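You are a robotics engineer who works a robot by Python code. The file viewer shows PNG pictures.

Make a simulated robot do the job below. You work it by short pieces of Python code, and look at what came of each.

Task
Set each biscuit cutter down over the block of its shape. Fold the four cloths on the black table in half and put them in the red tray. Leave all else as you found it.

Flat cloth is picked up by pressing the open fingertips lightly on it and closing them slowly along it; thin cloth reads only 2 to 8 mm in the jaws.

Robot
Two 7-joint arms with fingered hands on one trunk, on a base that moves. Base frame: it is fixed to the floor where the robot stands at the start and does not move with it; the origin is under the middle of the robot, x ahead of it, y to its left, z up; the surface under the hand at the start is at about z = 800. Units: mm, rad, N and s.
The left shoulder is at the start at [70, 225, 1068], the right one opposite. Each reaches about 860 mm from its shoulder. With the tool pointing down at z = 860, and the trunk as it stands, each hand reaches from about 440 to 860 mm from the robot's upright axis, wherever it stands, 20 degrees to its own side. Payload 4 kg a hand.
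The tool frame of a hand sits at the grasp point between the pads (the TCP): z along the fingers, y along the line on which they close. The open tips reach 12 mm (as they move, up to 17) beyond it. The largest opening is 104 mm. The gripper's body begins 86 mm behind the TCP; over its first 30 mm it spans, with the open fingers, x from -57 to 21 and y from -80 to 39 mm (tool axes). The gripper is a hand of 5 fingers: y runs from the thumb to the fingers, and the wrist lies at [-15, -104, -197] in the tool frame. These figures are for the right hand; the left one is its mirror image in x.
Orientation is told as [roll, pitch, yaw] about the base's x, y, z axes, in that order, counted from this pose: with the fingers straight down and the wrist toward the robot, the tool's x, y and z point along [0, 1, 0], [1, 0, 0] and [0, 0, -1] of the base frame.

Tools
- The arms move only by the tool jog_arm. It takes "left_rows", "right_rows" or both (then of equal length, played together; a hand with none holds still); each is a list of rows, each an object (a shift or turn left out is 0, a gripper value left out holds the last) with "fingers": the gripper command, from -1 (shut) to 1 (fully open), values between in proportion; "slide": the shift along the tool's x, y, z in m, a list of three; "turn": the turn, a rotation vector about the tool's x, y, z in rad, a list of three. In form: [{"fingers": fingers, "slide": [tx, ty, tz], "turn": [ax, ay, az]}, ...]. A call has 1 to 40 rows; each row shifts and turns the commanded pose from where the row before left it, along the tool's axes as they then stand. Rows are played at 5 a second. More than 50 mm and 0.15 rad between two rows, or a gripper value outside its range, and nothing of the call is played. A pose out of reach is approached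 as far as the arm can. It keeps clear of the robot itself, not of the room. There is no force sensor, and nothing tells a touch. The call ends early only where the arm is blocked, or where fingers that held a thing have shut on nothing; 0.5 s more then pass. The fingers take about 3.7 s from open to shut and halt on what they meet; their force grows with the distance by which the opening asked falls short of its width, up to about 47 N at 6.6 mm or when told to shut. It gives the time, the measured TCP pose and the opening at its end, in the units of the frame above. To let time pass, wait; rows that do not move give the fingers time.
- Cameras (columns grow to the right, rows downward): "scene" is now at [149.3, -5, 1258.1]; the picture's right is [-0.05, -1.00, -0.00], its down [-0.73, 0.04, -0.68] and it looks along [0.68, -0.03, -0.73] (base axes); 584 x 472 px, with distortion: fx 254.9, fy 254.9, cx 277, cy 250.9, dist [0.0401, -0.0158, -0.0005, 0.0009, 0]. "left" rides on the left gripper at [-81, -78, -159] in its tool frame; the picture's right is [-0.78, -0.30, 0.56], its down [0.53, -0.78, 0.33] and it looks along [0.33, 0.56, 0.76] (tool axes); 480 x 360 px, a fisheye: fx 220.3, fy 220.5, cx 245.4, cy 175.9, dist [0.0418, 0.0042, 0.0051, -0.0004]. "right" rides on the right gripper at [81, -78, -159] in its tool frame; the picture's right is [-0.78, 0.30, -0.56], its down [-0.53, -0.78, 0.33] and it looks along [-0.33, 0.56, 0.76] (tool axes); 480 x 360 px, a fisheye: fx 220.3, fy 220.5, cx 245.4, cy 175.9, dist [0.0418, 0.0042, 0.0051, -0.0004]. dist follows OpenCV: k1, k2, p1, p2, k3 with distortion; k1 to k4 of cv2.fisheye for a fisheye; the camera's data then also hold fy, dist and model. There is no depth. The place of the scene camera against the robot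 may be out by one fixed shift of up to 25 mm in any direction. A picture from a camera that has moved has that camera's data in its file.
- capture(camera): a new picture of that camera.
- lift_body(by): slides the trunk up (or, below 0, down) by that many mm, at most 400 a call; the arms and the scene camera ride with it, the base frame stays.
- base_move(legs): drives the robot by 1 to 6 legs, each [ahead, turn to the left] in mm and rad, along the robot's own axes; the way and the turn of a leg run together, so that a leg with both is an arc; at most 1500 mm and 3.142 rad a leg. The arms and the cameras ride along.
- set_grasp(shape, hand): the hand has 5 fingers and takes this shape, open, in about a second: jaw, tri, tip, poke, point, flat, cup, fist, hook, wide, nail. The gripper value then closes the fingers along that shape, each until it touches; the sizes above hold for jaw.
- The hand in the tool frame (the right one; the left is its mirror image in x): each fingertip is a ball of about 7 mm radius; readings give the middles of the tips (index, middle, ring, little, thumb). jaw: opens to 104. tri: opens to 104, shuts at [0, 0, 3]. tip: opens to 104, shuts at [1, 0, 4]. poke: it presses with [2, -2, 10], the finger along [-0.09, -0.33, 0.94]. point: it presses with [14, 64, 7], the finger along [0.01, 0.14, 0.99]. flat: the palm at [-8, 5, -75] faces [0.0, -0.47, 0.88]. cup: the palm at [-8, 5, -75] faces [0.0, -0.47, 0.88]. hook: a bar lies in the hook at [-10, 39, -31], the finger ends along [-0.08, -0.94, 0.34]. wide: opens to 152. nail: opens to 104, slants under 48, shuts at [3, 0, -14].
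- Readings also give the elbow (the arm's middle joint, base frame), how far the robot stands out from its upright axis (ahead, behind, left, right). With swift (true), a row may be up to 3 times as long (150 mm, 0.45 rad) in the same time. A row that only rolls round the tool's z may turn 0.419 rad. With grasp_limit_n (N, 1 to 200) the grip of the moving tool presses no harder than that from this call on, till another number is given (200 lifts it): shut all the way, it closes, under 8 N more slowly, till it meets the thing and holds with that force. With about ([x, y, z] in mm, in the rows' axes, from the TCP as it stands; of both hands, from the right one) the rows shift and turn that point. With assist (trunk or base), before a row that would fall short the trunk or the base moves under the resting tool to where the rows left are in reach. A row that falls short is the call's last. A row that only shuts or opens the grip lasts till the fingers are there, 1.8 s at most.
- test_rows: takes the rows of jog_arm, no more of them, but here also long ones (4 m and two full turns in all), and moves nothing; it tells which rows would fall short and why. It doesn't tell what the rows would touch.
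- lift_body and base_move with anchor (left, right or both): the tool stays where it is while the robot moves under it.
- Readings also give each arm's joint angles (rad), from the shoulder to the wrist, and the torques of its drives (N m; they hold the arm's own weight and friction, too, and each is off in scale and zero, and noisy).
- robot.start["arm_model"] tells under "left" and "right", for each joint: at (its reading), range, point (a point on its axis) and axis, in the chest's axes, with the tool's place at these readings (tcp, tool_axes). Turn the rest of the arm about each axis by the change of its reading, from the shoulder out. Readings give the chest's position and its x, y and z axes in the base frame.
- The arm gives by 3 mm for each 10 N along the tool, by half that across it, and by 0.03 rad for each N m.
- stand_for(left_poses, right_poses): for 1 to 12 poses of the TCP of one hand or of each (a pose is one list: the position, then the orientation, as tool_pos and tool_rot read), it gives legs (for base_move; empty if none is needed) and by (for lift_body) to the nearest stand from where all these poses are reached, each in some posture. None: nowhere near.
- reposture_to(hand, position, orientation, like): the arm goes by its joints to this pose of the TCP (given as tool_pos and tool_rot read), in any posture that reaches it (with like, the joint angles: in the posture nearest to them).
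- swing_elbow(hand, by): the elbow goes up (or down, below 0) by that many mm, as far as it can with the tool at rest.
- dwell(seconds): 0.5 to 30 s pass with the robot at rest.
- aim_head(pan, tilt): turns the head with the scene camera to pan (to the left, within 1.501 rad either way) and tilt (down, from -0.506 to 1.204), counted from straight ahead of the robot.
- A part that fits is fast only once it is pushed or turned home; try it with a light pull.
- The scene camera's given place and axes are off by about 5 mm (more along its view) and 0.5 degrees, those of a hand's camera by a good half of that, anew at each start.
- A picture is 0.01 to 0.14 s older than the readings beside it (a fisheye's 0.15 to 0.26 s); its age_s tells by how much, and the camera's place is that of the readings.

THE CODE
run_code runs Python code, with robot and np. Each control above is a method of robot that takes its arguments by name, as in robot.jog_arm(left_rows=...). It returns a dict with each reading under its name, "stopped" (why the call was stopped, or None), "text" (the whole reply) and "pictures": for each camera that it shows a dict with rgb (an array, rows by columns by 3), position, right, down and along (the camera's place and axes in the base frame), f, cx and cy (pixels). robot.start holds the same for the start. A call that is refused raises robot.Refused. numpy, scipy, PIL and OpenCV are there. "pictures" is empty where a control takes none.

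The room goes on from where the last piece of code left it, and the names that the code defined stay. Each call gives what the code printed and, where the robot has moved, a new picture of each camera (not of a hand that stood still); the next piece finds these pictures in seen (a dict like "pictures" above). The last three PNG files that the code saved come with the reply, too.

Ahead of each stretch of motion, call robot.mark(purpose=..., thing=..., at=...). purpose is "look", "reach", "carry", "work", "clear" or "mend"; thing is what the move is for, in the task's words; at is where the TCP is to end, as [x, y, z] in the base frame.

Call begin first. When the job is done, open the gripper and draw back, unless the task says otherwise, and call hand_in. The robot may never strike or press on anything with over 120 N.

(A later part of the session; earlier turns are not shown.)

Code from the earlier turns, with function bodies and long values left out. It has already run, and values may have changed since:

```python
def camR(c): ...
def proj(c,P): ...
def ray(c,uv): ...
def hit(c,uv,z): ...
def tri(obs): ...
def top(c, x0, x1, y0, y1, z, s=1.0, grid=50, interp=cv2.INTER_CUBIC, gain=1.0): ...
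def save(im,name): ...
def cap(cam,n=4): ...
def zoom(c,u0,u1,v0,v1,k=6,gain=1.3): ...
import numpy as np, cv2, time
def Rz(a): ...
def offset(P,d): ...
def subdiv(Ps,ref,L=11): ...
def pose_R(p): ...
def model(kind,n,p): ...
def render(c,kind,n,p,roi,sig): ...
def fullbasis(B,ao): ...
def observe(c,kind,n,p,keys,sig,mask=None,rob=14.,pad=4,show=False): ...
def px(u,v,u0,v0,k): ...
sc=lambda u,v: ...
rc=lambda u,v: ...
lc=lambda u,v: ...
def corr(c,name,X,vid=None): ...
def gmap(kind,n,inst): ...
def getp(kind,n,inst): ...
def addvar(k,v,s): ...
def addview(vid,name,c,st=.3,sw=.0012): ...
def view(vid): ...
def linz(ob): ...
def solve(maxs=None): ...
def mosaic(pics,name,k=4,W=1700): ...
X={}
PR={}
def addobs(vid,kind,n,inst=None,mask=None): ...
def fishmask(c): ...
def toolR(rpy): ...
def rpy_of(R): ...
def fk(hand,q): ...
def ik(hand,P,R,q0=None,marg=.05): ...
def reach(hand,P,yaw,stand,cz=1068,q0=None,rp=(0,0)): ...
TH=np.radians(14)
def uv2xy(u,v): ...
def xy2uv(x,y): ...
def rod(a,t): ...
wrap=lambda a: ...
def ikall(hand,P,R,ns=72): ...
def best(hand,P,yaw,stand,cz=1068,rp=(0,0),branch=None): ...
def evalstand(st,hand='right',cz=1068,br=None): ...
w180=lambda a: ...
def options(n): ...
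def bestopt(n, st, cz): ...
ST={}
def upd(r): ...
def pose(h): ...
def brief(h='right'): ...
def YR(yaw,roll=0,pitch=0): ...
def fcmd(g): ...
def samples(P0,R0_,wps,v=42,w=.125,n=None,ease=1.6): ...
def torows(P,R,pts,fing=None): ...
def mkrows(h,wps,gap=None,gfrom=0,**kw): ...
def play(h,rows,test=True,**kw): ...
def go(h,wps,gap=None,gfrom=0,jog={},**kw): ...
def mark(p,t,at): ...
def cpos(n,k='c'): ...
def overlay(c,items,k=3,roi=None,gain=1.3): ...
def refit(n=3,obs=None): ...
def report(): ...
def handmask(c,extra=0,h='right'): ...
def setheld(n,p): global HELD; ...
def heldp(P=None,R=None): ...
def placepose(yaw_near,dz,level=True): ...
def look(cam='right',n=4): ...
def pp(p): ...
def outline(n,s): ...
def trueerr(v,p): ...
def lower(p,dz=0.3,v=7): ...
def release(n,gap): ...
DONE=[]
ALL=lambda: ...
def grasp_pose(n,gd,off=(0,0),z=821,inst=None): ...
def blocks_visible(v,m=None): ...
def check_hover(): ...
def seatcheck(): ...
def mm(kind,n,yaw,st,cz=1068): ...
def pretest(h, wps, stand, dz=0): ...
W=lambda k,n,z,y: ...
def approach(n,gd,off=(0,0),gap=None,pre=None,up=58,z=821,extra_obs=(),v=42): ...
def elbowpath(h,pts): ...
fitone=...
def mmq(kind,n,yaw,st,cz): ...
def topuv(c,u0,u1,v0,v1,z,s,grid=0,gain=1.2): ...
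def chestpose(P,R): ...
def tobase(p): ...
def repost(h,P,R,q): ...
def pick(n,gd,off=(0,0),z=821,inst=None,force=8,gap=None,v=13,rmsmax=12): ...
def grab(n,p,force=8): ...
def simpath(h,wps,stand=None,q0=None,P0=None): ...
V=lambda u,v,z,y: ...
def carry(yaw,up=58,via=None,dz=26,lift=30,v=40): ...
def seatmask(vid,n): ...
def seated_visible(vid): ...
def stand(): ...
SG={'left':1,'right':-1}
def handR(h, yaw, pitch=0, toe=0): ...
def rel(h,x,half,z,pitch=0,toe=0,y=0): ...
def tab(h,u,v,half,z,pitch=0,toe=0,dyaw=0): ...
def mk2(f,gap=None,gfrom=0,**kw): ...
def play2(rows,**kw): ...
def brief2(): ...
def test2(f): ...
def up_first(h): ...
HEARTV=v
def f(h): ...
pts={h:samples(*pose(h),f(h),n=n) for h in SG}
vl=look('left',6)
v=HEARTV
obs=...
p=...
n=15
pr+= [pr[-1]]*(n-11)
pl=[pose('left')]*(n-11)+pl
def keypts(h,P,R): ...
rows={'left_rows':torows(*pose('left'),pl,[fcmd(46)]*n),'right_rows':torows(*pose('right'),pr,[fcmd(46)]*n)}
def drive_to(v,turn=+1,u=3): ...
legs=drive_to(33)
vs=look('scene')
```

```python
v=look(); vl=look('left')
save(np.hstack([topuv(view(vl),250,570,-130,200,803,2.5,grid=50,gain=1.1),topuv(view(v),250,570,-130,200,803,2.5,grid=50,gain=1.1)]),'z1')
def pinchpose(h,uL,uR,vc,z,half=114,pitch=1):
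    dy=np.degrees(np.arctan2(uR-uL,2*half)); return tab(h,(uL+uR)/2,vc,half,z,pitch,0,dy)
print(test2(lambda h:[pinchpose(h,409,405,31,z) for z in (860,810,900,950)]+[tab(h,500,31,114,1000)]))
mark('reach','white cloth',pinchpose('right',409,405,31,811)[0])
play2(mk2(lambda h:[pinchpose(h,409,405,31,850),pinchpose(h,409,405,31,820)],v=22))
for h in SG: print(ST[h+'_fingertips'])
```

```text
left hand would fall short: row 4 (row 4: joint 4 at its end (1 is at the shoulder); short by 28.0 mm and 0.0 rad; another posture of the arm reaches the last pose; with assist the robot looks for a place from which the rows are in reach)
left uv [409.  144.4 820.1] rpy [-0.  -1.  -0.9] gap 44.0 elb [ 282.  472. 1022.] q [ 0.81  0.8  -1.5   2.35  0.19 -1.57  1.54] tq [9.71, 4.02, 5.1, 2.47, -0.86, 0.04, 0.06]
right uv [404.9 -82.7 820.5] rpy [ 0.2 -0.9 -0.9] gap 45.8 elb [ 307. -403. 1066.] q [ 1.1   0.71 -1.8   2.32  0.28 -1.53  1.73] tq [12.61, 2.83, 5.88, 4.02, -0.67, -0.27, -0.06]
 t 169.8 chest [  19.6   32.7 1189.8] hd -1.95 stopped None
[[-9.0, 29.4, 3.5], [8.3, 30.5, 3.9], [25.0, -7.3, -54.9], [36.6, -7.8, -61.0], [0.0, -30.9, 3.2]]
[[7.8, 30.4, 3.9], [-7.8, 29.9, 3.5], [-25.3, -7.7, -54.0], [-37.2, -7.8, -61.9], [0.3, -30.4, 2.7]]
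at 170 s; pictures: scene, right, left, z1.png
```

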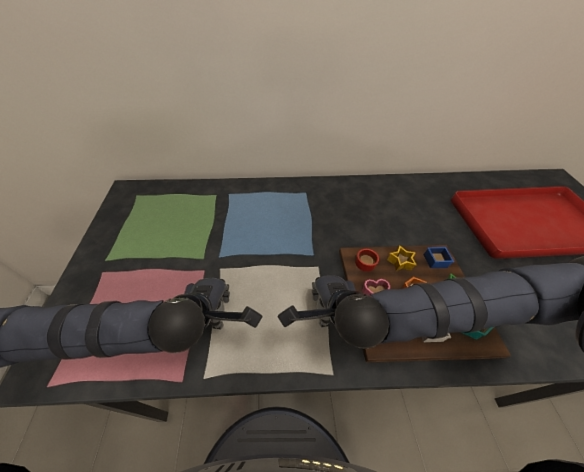

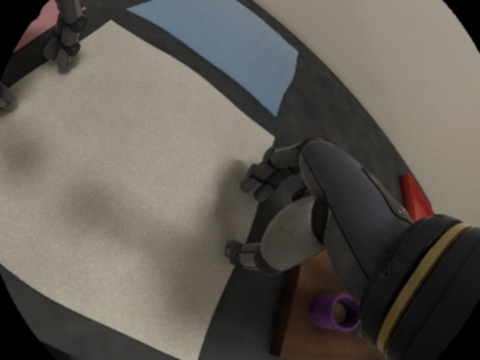

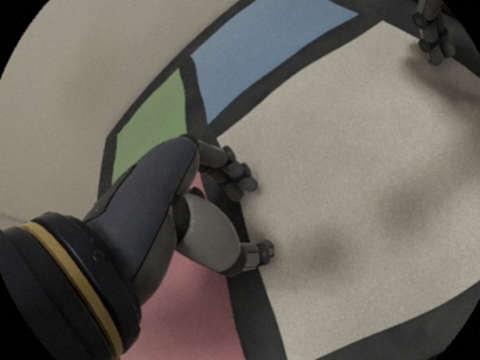

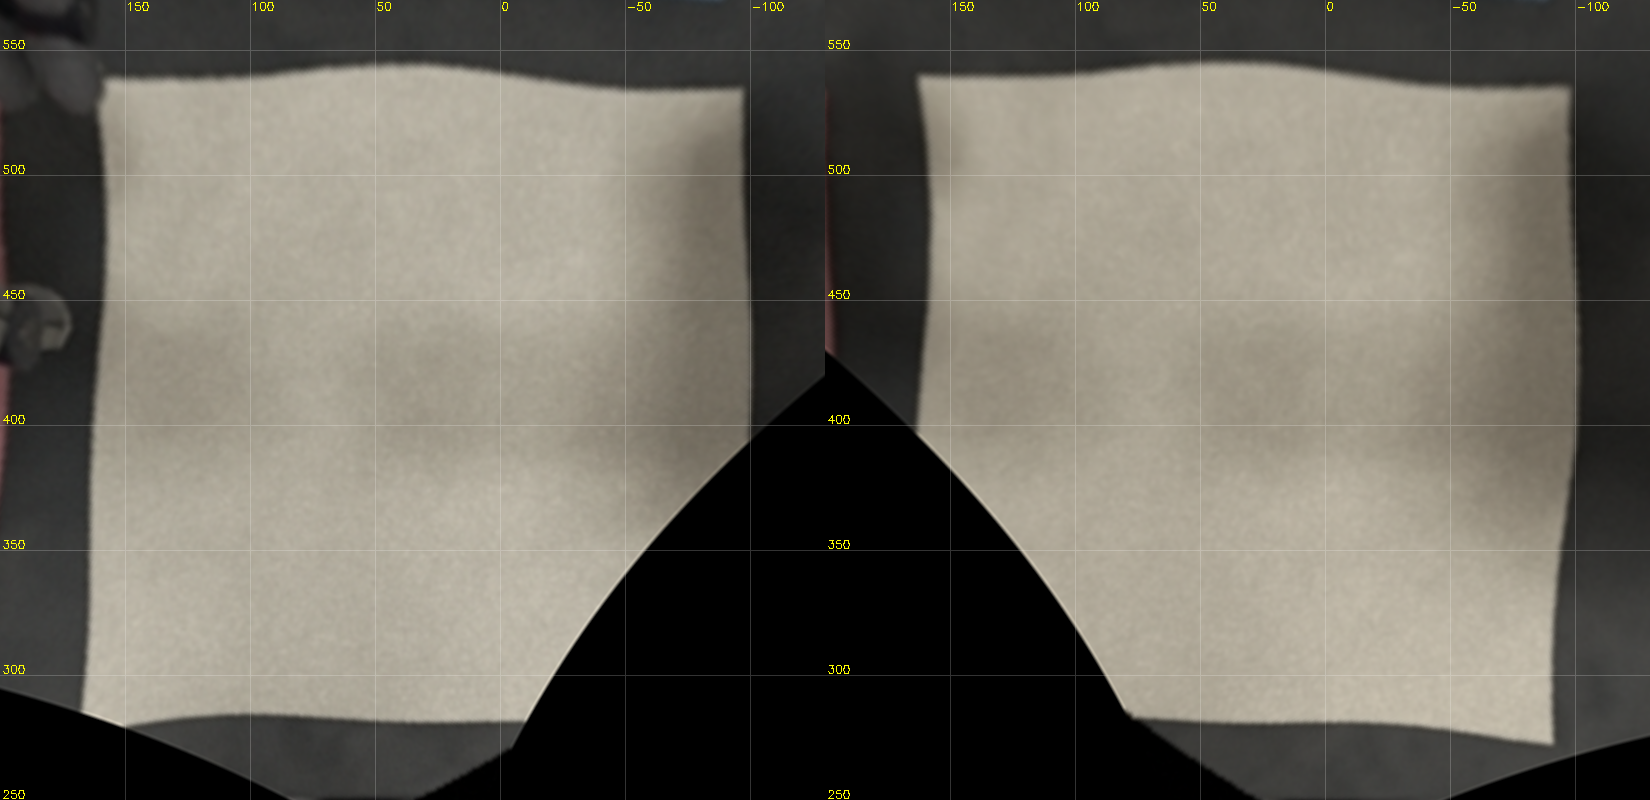

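```python
def fz(h,tq0):
    # vertical force guess from the change of the joint torques
    q=np.array(ST[h+'_joint angles']); p,R,pts,ax=fk(h,q); J=np.cross(ax,p-pts)/1000
    d=np.array(ST[h+'_joint torques'])-tq0; return np.round(-np.linalg.lstsq(J,d,rcond=None)[0],1)
TQ={h:np.array(ST[h+'_joint torques']) for h in SG}
mark('work','white cloth',pinchpose('right',409,406,31,811)[0])
play2(mk2(lambda h:[pinchpose(h,409,406,31,811)],v=4))
for h in SG: print(h,fz(h,TQ[h]),ST[h+'_fingertips'])
save(np.hstack([zoom(cap('left',2),150,330,130,300,4),zoom(cap('right',2),160,340,130,300,4)]),'z1')
```

```text
left uv [408.8 145.4 812.7] rpy [-0.1 -1.  -0.9] gap 44.0 elb [ 282.  472. 1024.] q [ 0.81  0.8  -1.53  2.33  0.18 -1.54  1.55] tq [7.83, 3.5, 4.23, 1.41, -0.43, -0.05, 0.05]
right uv [405.6 -82.8 813.3] rpy [-0.3 -1.2 -0.9] gap 46.2 elb [ 306. -401. 1064.] q [ 1.08  0.7  -1.81  2.29  0.26 -1.52  1.73] tq [11.97, 2.32, 5.1, 2.83, -0.3, -0.17, -0.11]
 t 170.8 chest [  18.6   33.  1191.9] hd -1.95 stopped None
left [-0.7  1.6  5.7] [[-9.0, 29.4, 3.5], [8.3, 30.5, 3.9], [25.0, -7.3, -54.9], [36.6, -7.8, -61.0], [0.0, -30.9, 3.2]]
right [-2.  -1.8  5.1] [[7.8, 30.4, 3.9], [-7.8, 29.9, 3.5], [-25.3, -7.7, -54.0], [-37.2, -7.8, -61.9], [-0.3, -31.6, 2.9]]
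at 171 s; pictures: scene, right, left, z1.png
```

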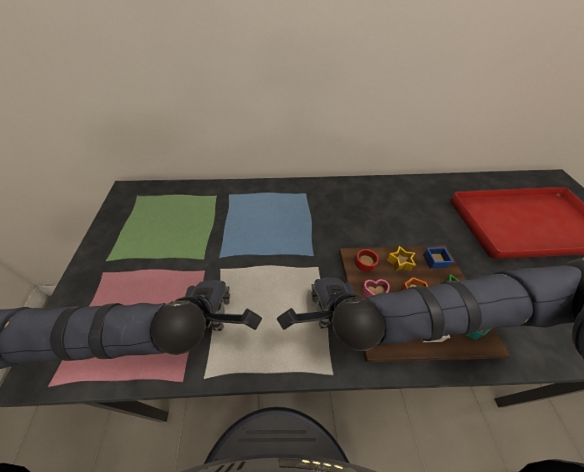

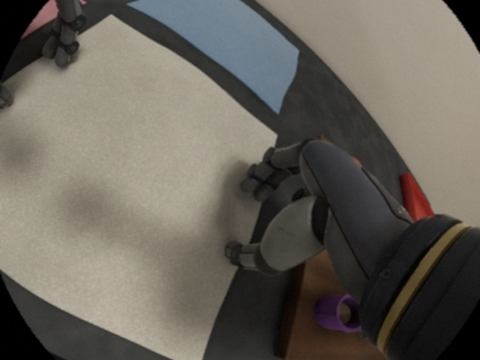

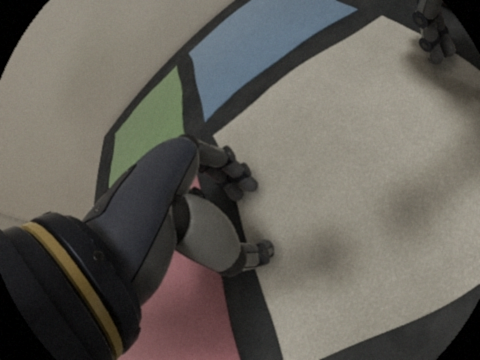

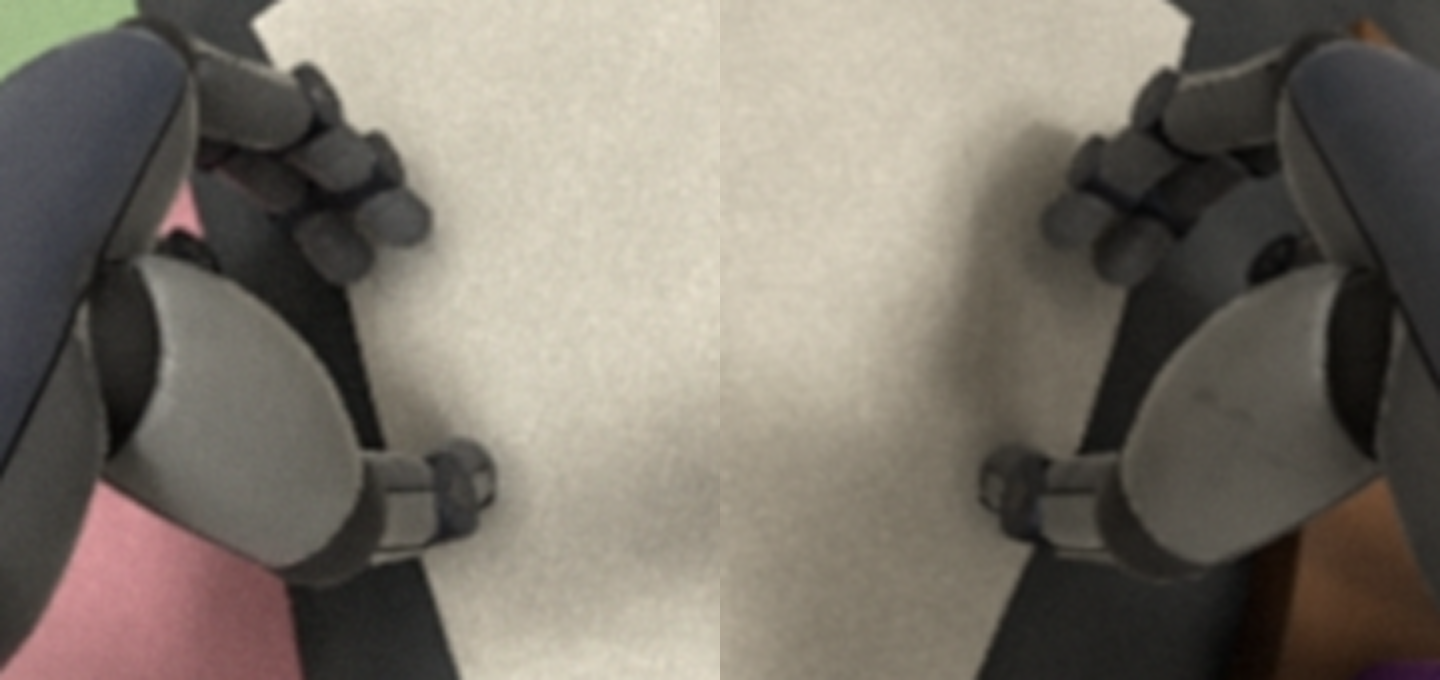

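```python
cl=[{'fingers':fcmd(g)} for g in (39,32,25,18)]+[{'fingers':-1}]
r=upd(robot.jog_arm(left_rows=cl,right_rows=cl,grasp_limit_n=25)); brief2()
for h in SG: print(h,fz(h,TQ[h]),ST[h+'_fingertips'])
save(np.hstack([zoom(cap('left',2),150,330,130,300,4),zoom(cap('right',2),160,340,130,300,4)]),'z1')
vs=look('scene'); save(topuv(view(vs),240,600,-200,260,803,2.5,grid=50,gain=1.1),'z2')
```

```text
left uv [411.  145.1 812.9] rpy [ 0.  -0.9 -0.9] gap 41.4 elb [ 282.  472. 1024.] q [ 0.81  0.8  -1.52  2.33  0.18 -1.55  1.55] tq [8.61, 3.77, 3.94, 1.96, -0.55, -0.1, 0.06]
right uv [408.8 -82.4 813.4] rpy [-0.2 -1.1 -1. ] gap 41.8 elb [ 306. -400. 1064.] q [ 1.08  0.7  -1.8   2.29  0.26 -1.52  1.73] tq [11.81, 2.1, 4.66, 4.22, -0.14, -0.21, -0.12]
 t 172.4 chest [  20.    32.7 1191.6] hd -1.95 stopped stopped in row 1 (right hand): the held thing left the tool; the commanded pose is now the measured one
left [0.3 0.7 3.4] [[-9.3, 26.8, 3.4], [8.8, 27.1, 4.6], [25.0, -7.3, -54.9], [35.2, -8.3, -62.0], [0.3, -30.4, 2.8]]
right [ 1.3 -1.   2.1] [[7.7, 27.4, 4.1], [-8.6, 27.3, 3.9], [-25.3, -7.7, -54.0], [-36.4, -7.2, -61.6], [-1.1, -30.0, 3.2]]
at 173 s; pictures: scene, right, z1.png, z2.png
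```

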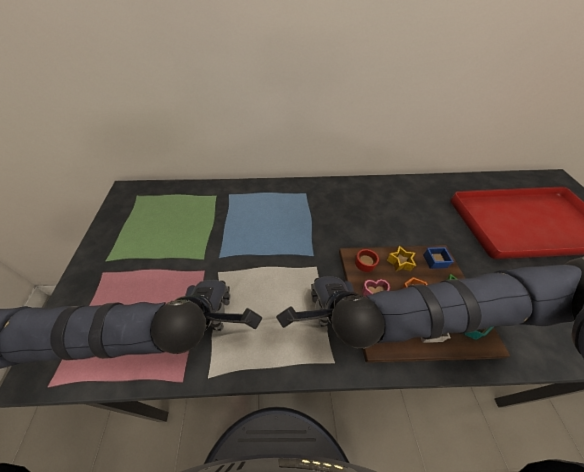

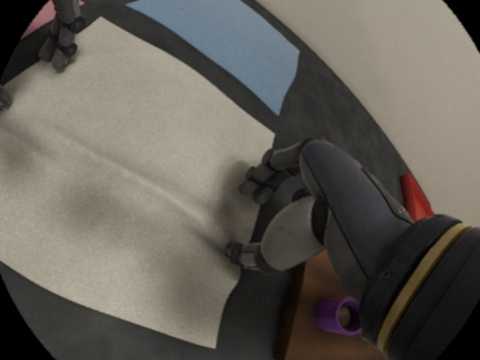

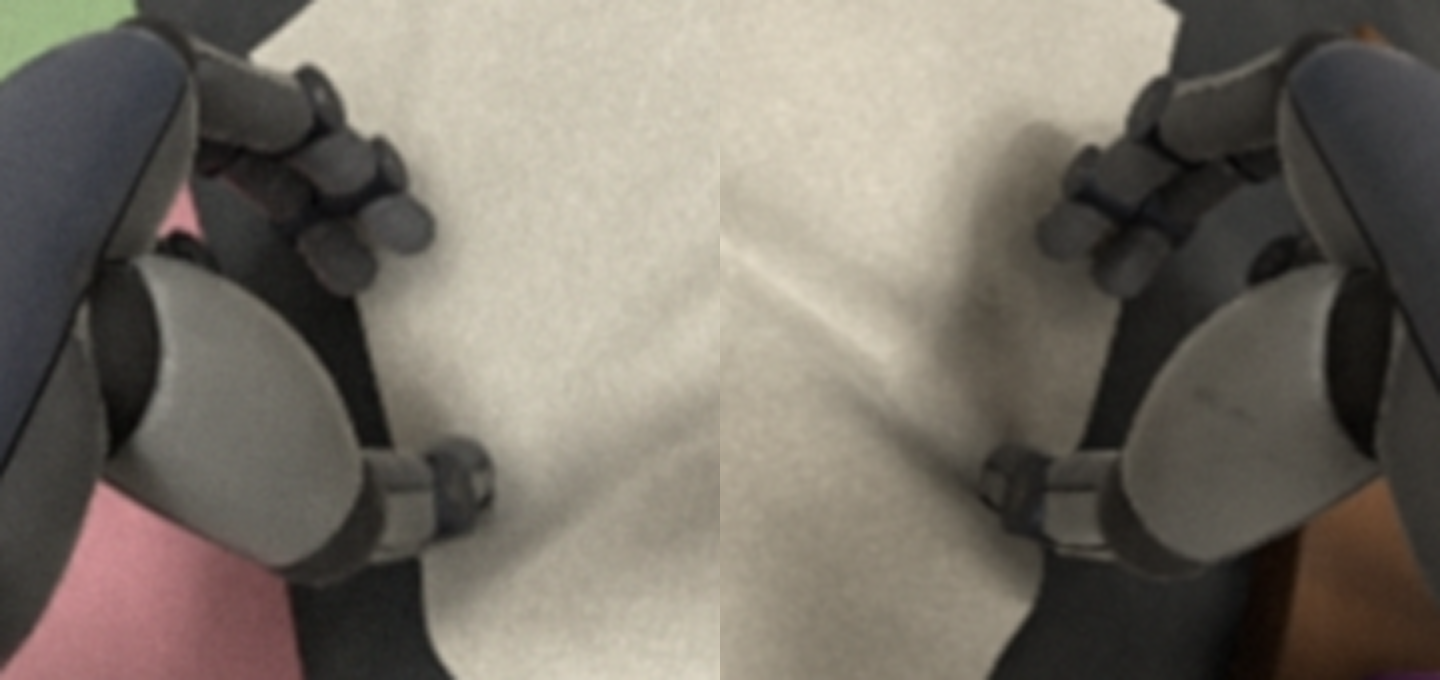

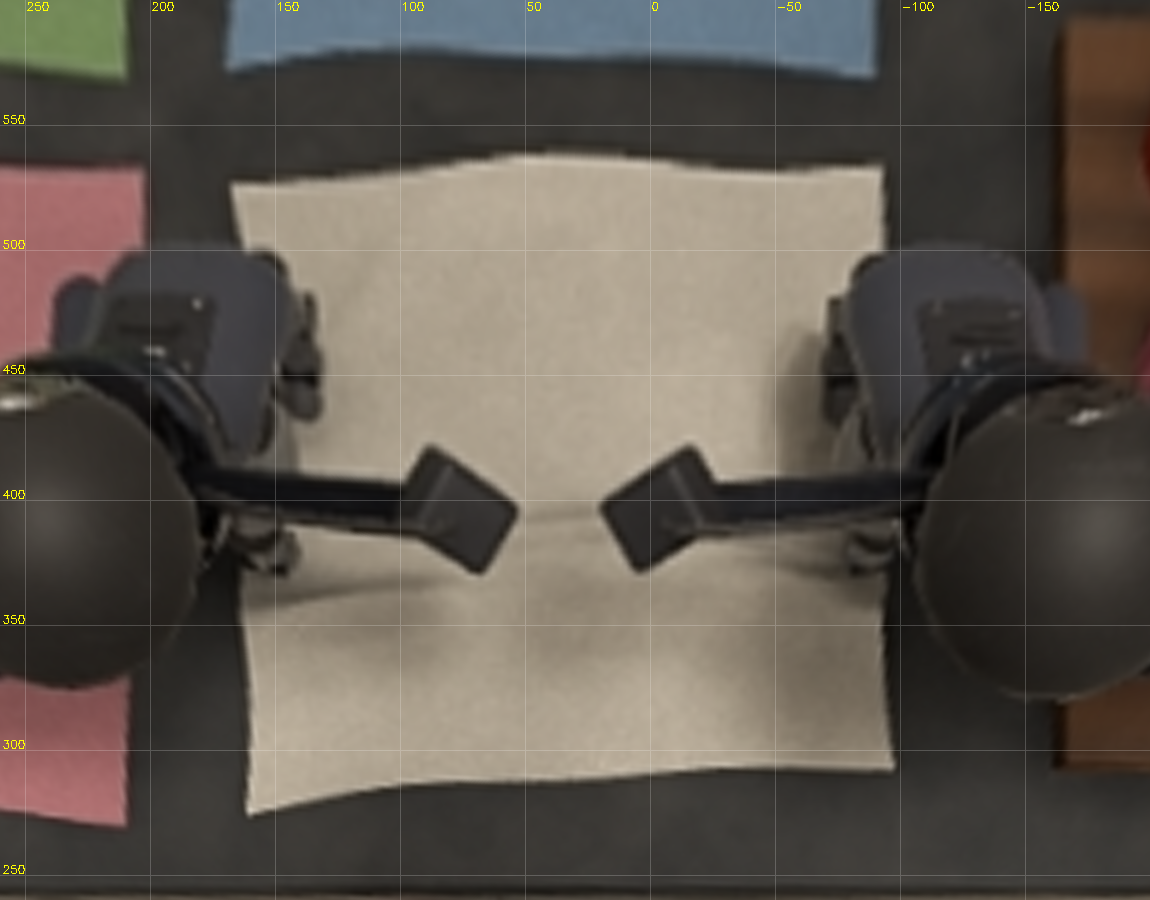

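```python
import inspect
brief2()
print({k:v for k,v in ST.items() if k not in ('pictures','text')})
```

```text
left uv [411.  145.1 812.9] rpy [ 0.  -0.9 -0.9] gap 41.4 elb [ 282.  472. 1024.] q [ 0.81  0.8  -1.52  2.33  0.18 -1.55  1.55] tq [8.61, 3.77, 3.94, 1.96, -0.55, -0.1, 0.06]
right uv [408.8 -82.4 813.4] rpy [-0.2 -1.1 -1. ] gap 41.8 elb [ 306. -400. 1064.] q [ 1.08  0.7  -1.8   2.29  0.26 -1.52  1.73] tq [11.81, 2.1, 4.66, 4.22, -0.14, -0.21, -0.12]
 t 172.4 chest [  20.    32.7 1191.6] hd -1.95 stopped stopped in row 1 (right hand): the held thing left the tool; the commanded pose is now the measured one
{'stopped': 'stopped in row 1 (right hand): the held thing left the tool; the commanded pose is now the measured one', 'time': 172.4, 'left_tool_pos': [363.7, 240.2, 812.9], 'left_tool_rot': [0.0, -0.016, 0.229], 'left_finger_gap': 41.4, 'left_shape': 'tri', 'left_fingertips': [[-9.3, 26.8, 3.4], [8.8, 27.1, 4.6], [25.0, -7.3, -54.9], [35.2, -8.3, -62.0], [0.3, -30.4, 2.8]], 'left_joint angles': [0.81, 0.798, -1.525, 2.327, 0.18, -1.546, 1.546], 'left_joint torques': [8.61, 3.77, 3.94, 1.96, -0.55, -0.1, 0.06], 'left_elbow': [160.0, 526.0, 1024.0], 'right_tool_pos': [416.6, 18.9, 813.4], 'right_tool_rot': [-0.004, -0.019, 0.227], 'right_finger_gap': 41.8, 'right_shape': 'tri', 'right_fingertips': [[7.7, 27.4, 4.1], [-8.6, 27.3, 3.9], [-25.3, -7.7, -54.0], [-36.4, -7.2, -61.6], [-1.1, -30.0, 3.2]], 'right_joint angles': [1.084, 0.702, -1.803, 2.29, 0.262, -1.52, 1.726], 'right_joint torques': [11.81, 2.1, 4.66, 4.22, -0.14, -0.21, -0.12], 'right_elbow': [394.0, -314.0, 1064.0], 'trunk travel left (down, up)': [-687.0, 253.0], 'robot x, y, heading': [12.1, 30.6, 0.211], 'stands out': [460.0, 270.0, 510.0, 490.0], 'chest position': [11.5, 36.6, 1191.6], 'chest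 axes': [[0.978, 0.2088, -0.0004], [-0.2088, 0.978, 0.0], [0.0004, 0.0001, 1.0]], 'head pan, tilt': [-0.002, 0.92], "right joints allow a turn about the tool's z of": [1.222, -1.396], "left joints allow a turn about the tool's z of": [4.887, -0.524], 'stopped in row 1 (right hand)': 'the held thing left the tool; the commanded pose is now the measured one'}
at 173 s; pictures: none, as the robot has not moved
```

```python
vs=look('scene'); vl=look('left'); vr=look('right')
cs,cl,cr=view(vs),view(vl),view(vr)
save(topuv(cs,230,620,-200,260,803,2.0,grid=50),'a.png')
save(np.hstack([zoom(cl,120,400,60,300,3,1.0),zoom(cr,80,360,60,300,3,1.0)]),'b.png')
save(zoom(cs,0,584,0,472,2,1.1),'c.png')
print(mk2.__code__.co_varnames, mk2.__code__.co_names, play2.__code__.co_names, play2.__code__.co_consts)
print(fcmd(40),fcmd(0),fcmd(104))
```

```text
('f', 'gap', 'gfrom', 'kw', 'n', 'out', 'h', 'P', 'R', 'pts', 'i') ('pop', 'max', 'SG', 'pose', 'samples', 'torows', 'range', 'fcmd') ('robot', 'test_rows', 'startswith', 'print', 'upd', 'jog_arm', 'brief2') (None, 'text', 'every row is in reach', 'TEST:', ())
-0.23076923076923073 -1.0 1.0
at 173 s; pictures: a.png.png, b.png.png, c.png.png
```

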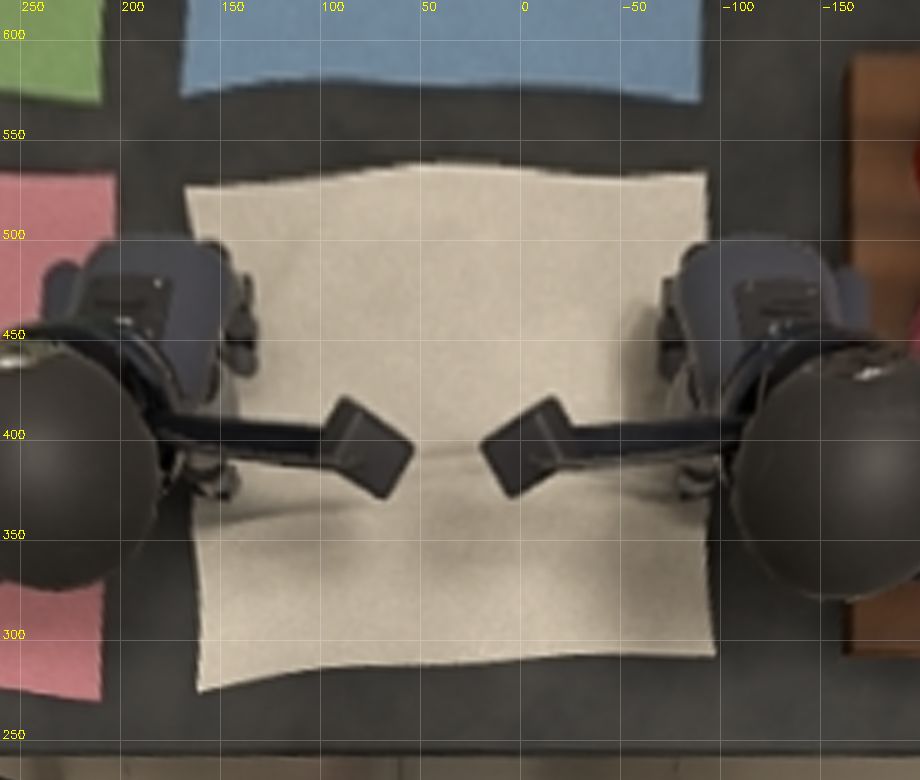

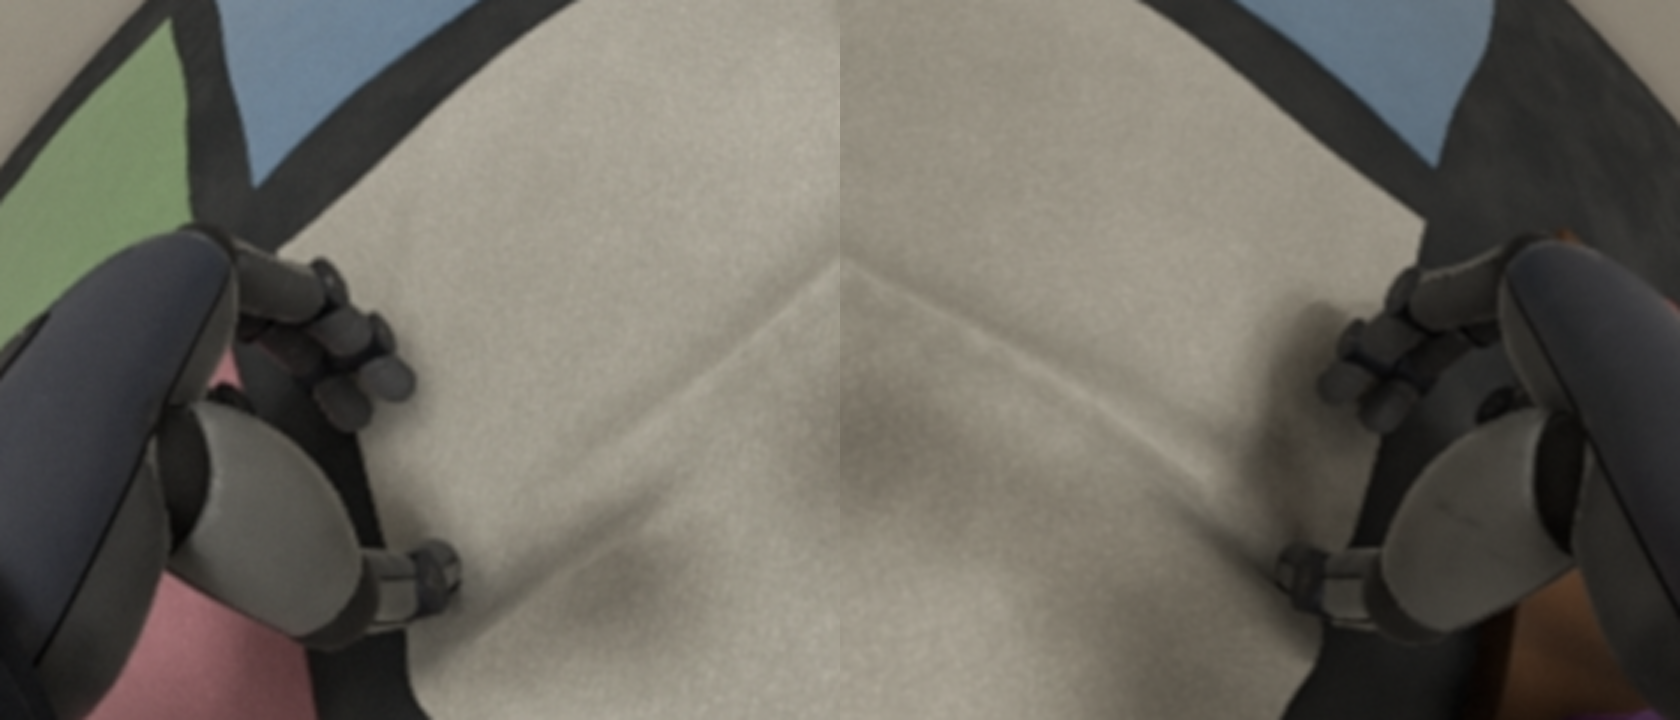

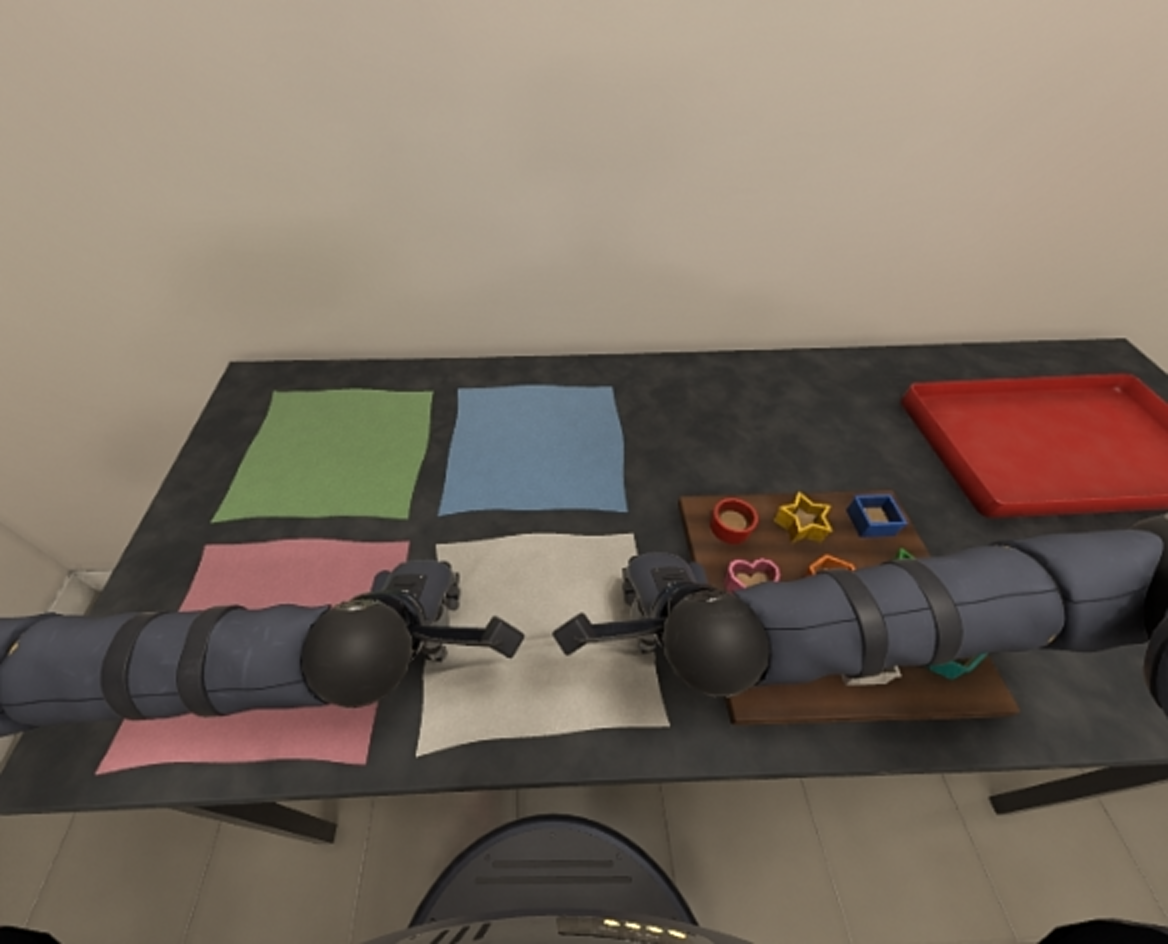

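```python
mark('mend','white cloth',list(pinchpose('left',402,412,32,820)[0]))
def f(h):
    P,R=pose(h)
    return [(P+np.array([0,0,6.]),R)]
rows=mk2(f,n=1); print(rows)
r=play2(rows)
vs=look('scene'); vl=look('left'); vr=look('right')
cs,cl,cr=view(vs),view(vl),view(vr)
save(topuv(cs,230,620,-200,260,803,2.0,grid=50),'a')
save(np.hstack([topuv(cl,250,570,10,200,803,3.0,grid=50),topuv(cr,250,570,-130,60,803,3.0,grid=50)]),'b')
TQ={h:np.array(ST[h+'_joint torques']) for h in ('left','right')}
```

```text
{'left_rows': [{'slide': [0.0, 9.59959040524285e-05, -0.005999232016383861], 'turn': [0.0, 0.0, 0.0]}], 'right_rows': [{'slide': [-2.399560414192227e-05, 0.00011399314112380388, -0.005998869041307585], 'turn': [0.0, 0.0, 0.0]}]}
left uv [409.7 144.9 818.5] rpy [ 0.  -0.9 -0.9] gap 39.6 elb [ 283.  471. 1025.] q [ 0.82  0.8  -1.52  2.34  0.19 -1.56  1.54] tq [10.39, 3.88, 5.56, 2.6, -0.82, -0.11, 0.0]
right uv [406.8 -82.5 818.2] rpy [-0.3 -1.1 -0.9] gap 40.7 elb [ 307. -401. 1065.] q [ 1.09  0.7  -1.8   2.3   0.27 -1.53  1.72] tq [13.53, 2.39, 5.88, 4.18, -0.78, -0.27, -0.04]
 t 173.4 chest [  19.6   32.7 1191.6] hd -1.95 stopped None
at 173 s; pictures: scene, right, left, a.png, b.png
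```

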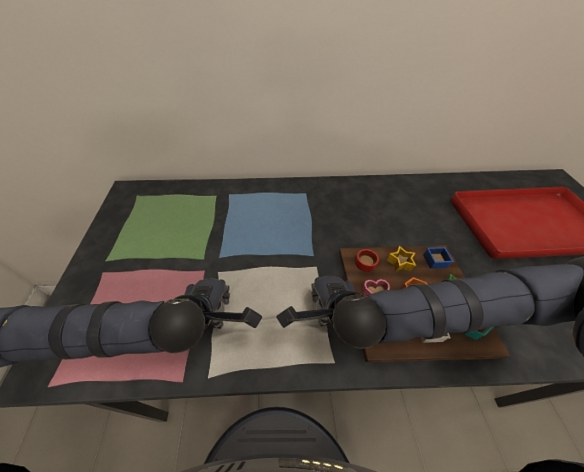

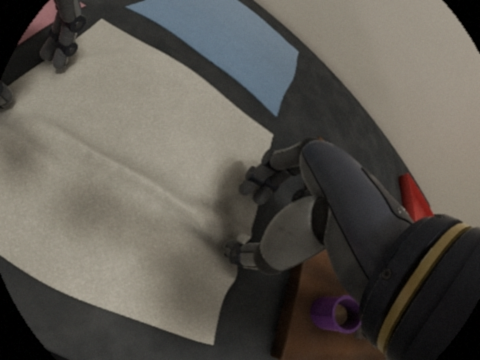

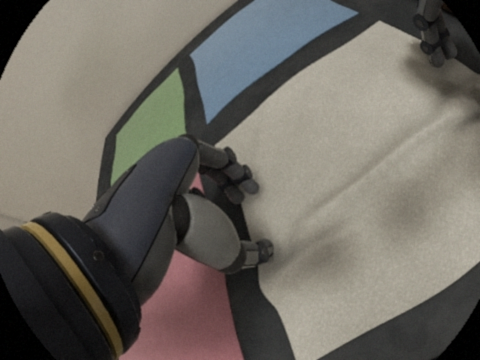

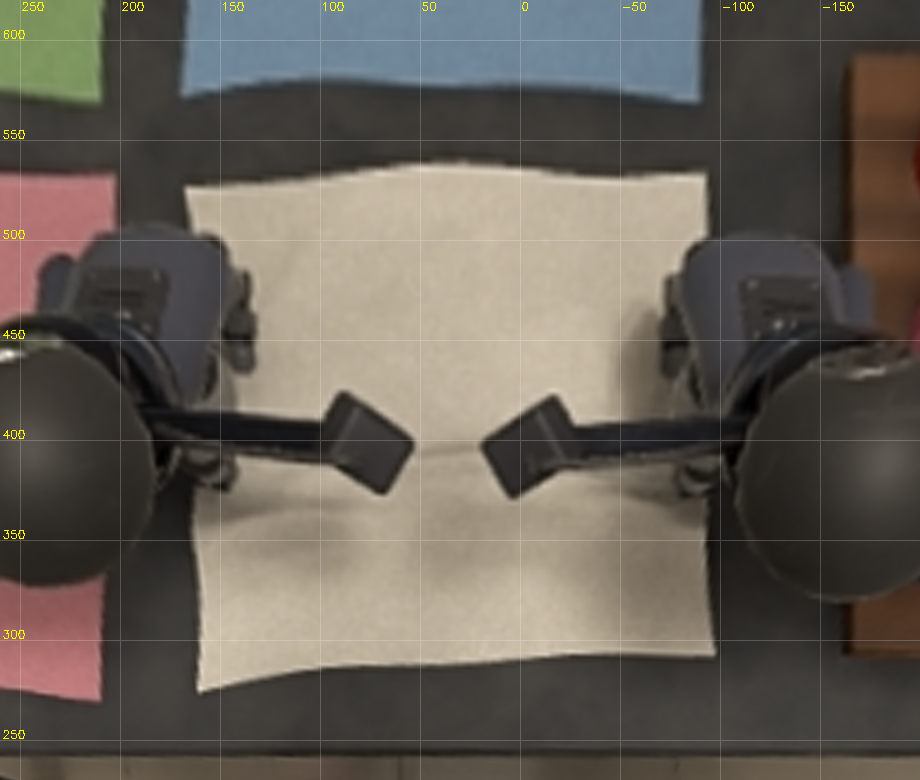

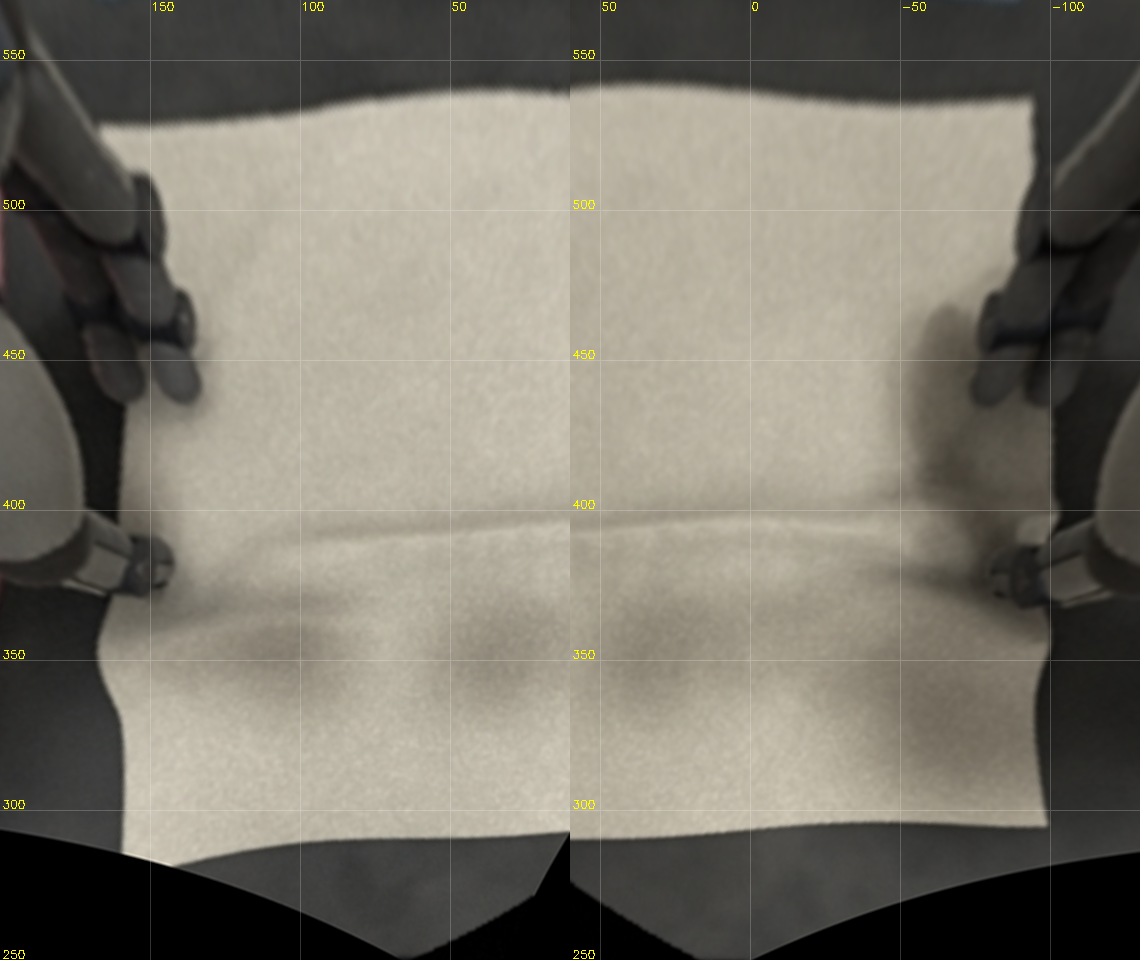

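```python
save(np.hstack([zoom(cl,210,320,200,310,7,1.3),zoom(cr,170,280,200,310,7,1.3)]),'b')
save(np.hstack([zoom(cr,0,70,20,130,7,1.3),zoom(cl,410,480,20,130,7,1.3)]),'c')
print(ST['left_fingertips'],ST['right_fingertips'])
```

```text
[[-9.3, 25.9, 4.0], [8.8, 27.1, 4.6], [25.0, -7.3, -54.9], [35.2, -8.3, -62.0], [0.1, -27.9, 3.0]] [[7.7, 27.4, 4.1], [-8.6, 27.3, 3.9], [-25.3, -7.7, -54.0], [-36.4, -7.2, -61.6], [-0.1, -29.2, 2.6]]
at 173 s; pictures: b.png, c.png
```

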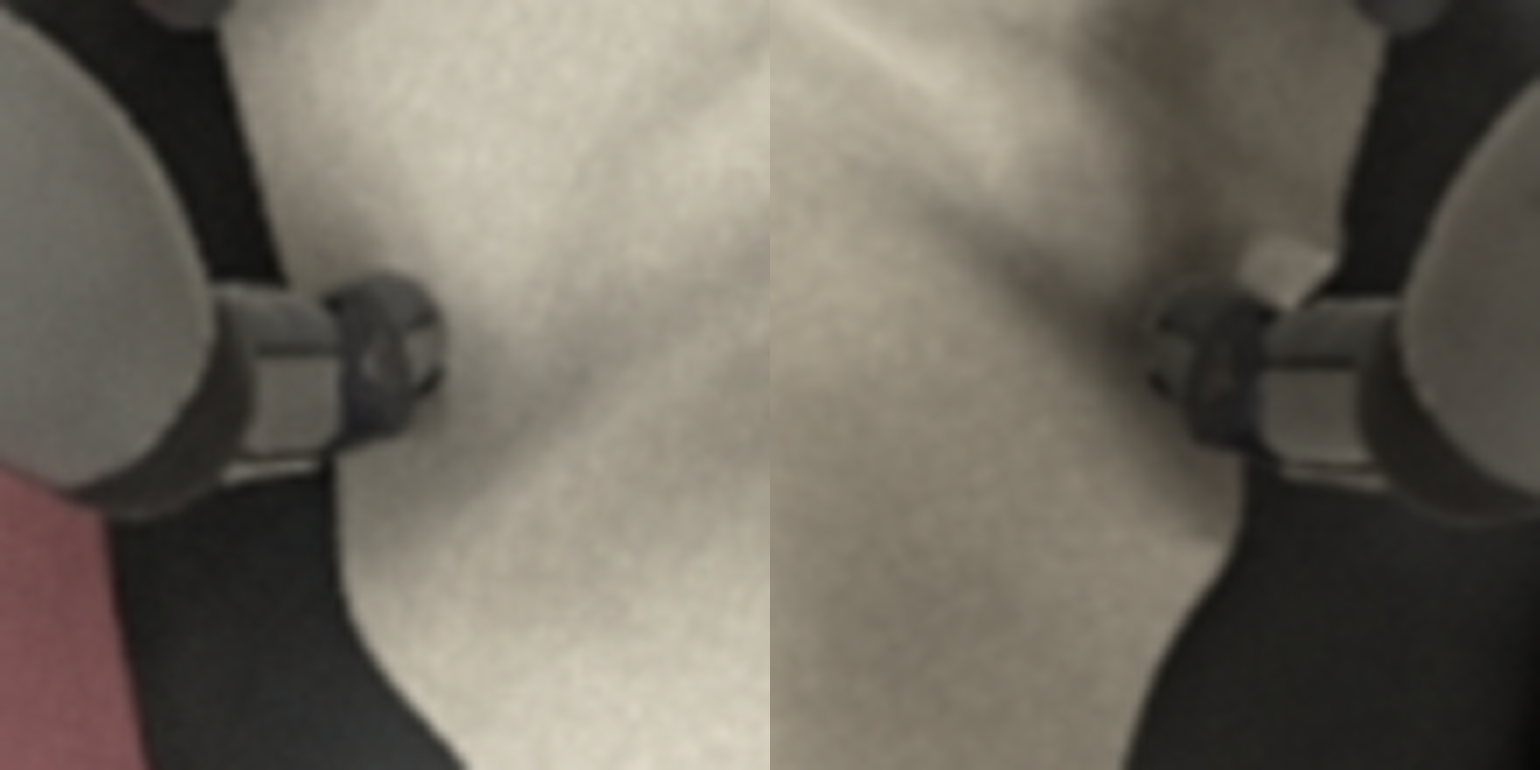

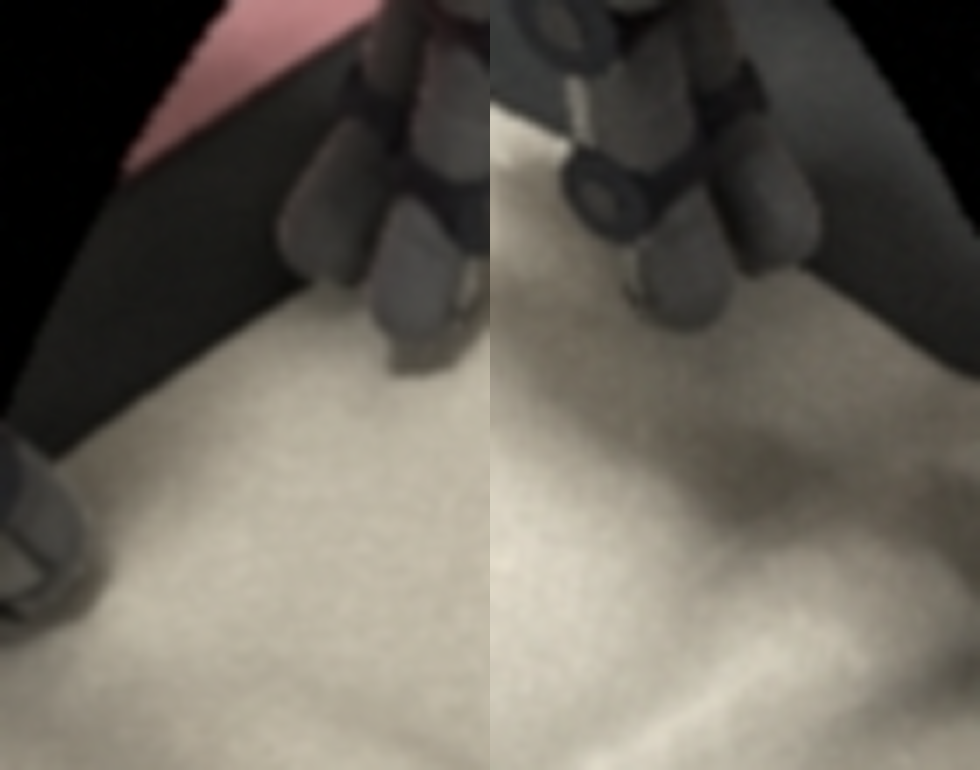

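```python
mark('reach','white cloth',list(pinchpose('left',400,412,32,812.5)[0]))
rows=mk2(lambda h:[pinchpose(h,400,412,32,818),pinchpose(h,400,412,32,812.5)],v=8)
print(len(rows['left_rows']))
for k in rows: rows[k]+= [{}, {'fingers':-1},{},{}]
r=play2(rows)
print([fz(h,TQ[h]) for h in TQ], ST['left_fingertips'],ST['right_fingertips'])
def pics(u0=230,u1=620,v0=-200,v1=260,z=803):
    global cs,cl,cr
    cs,cl,cr=view(look('scene')),view(look('left')),view(look('right'))
    save(topuv(cs,u0,u1,v0,v1,z,2.0,grid=50),'a')
    save(np.hstack([zoom(cl,0,480,0,360,2,1.15),zoom(cr,0,480,0,360,2,1.15)]),'b')
pics()
```

```text
4
left uv [400.3 146.1 812.5] rpy [-0.1 -1.   3. ] gap 0.0 elb [ 280.  466. 1014.] q [ 0.78  0.78 -1.52  2.35  0.15 -1.63  1.6 ] tq [9.6, 3.65, 5.06, 2.4, -0.84, -0.08, 0.06]
right uv [412.7 -81.7 813.7] rpy [-0.  -1.1  3. ] gap 0.0 elb [ 303. -408. 1069.] q [ 1.1   0.73 -1.81  2.28  0.26 -1.44  1.66] tq [12.88, 2.14, 5.94, 3.92, -0.68, -0.19, -0.02]
 t 177.8 chest [  19.6   32.7 1191.7] hd -1.95 stopped None
[array([0.2, 0.7, 1.9]), array([-0.5, -1. ,  1.8])] [[-8.9, -0.7, 3.0], [10.7, -3.0, 1.7], [25.6, -6.2, -64.4], [36.8, -5.6, -70.2], [0.0, -4.3, 1.2]] [[9.0, 2.0, 4.9], [-9.1, -0.7, 3.8], [-23.7, -7.3, -64.2], [-36.0, -7.6, -68.5], [-0.4, 0.2, 2.7]]
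at 178 s; pictures: scene, right, left, a.png, b.png
```

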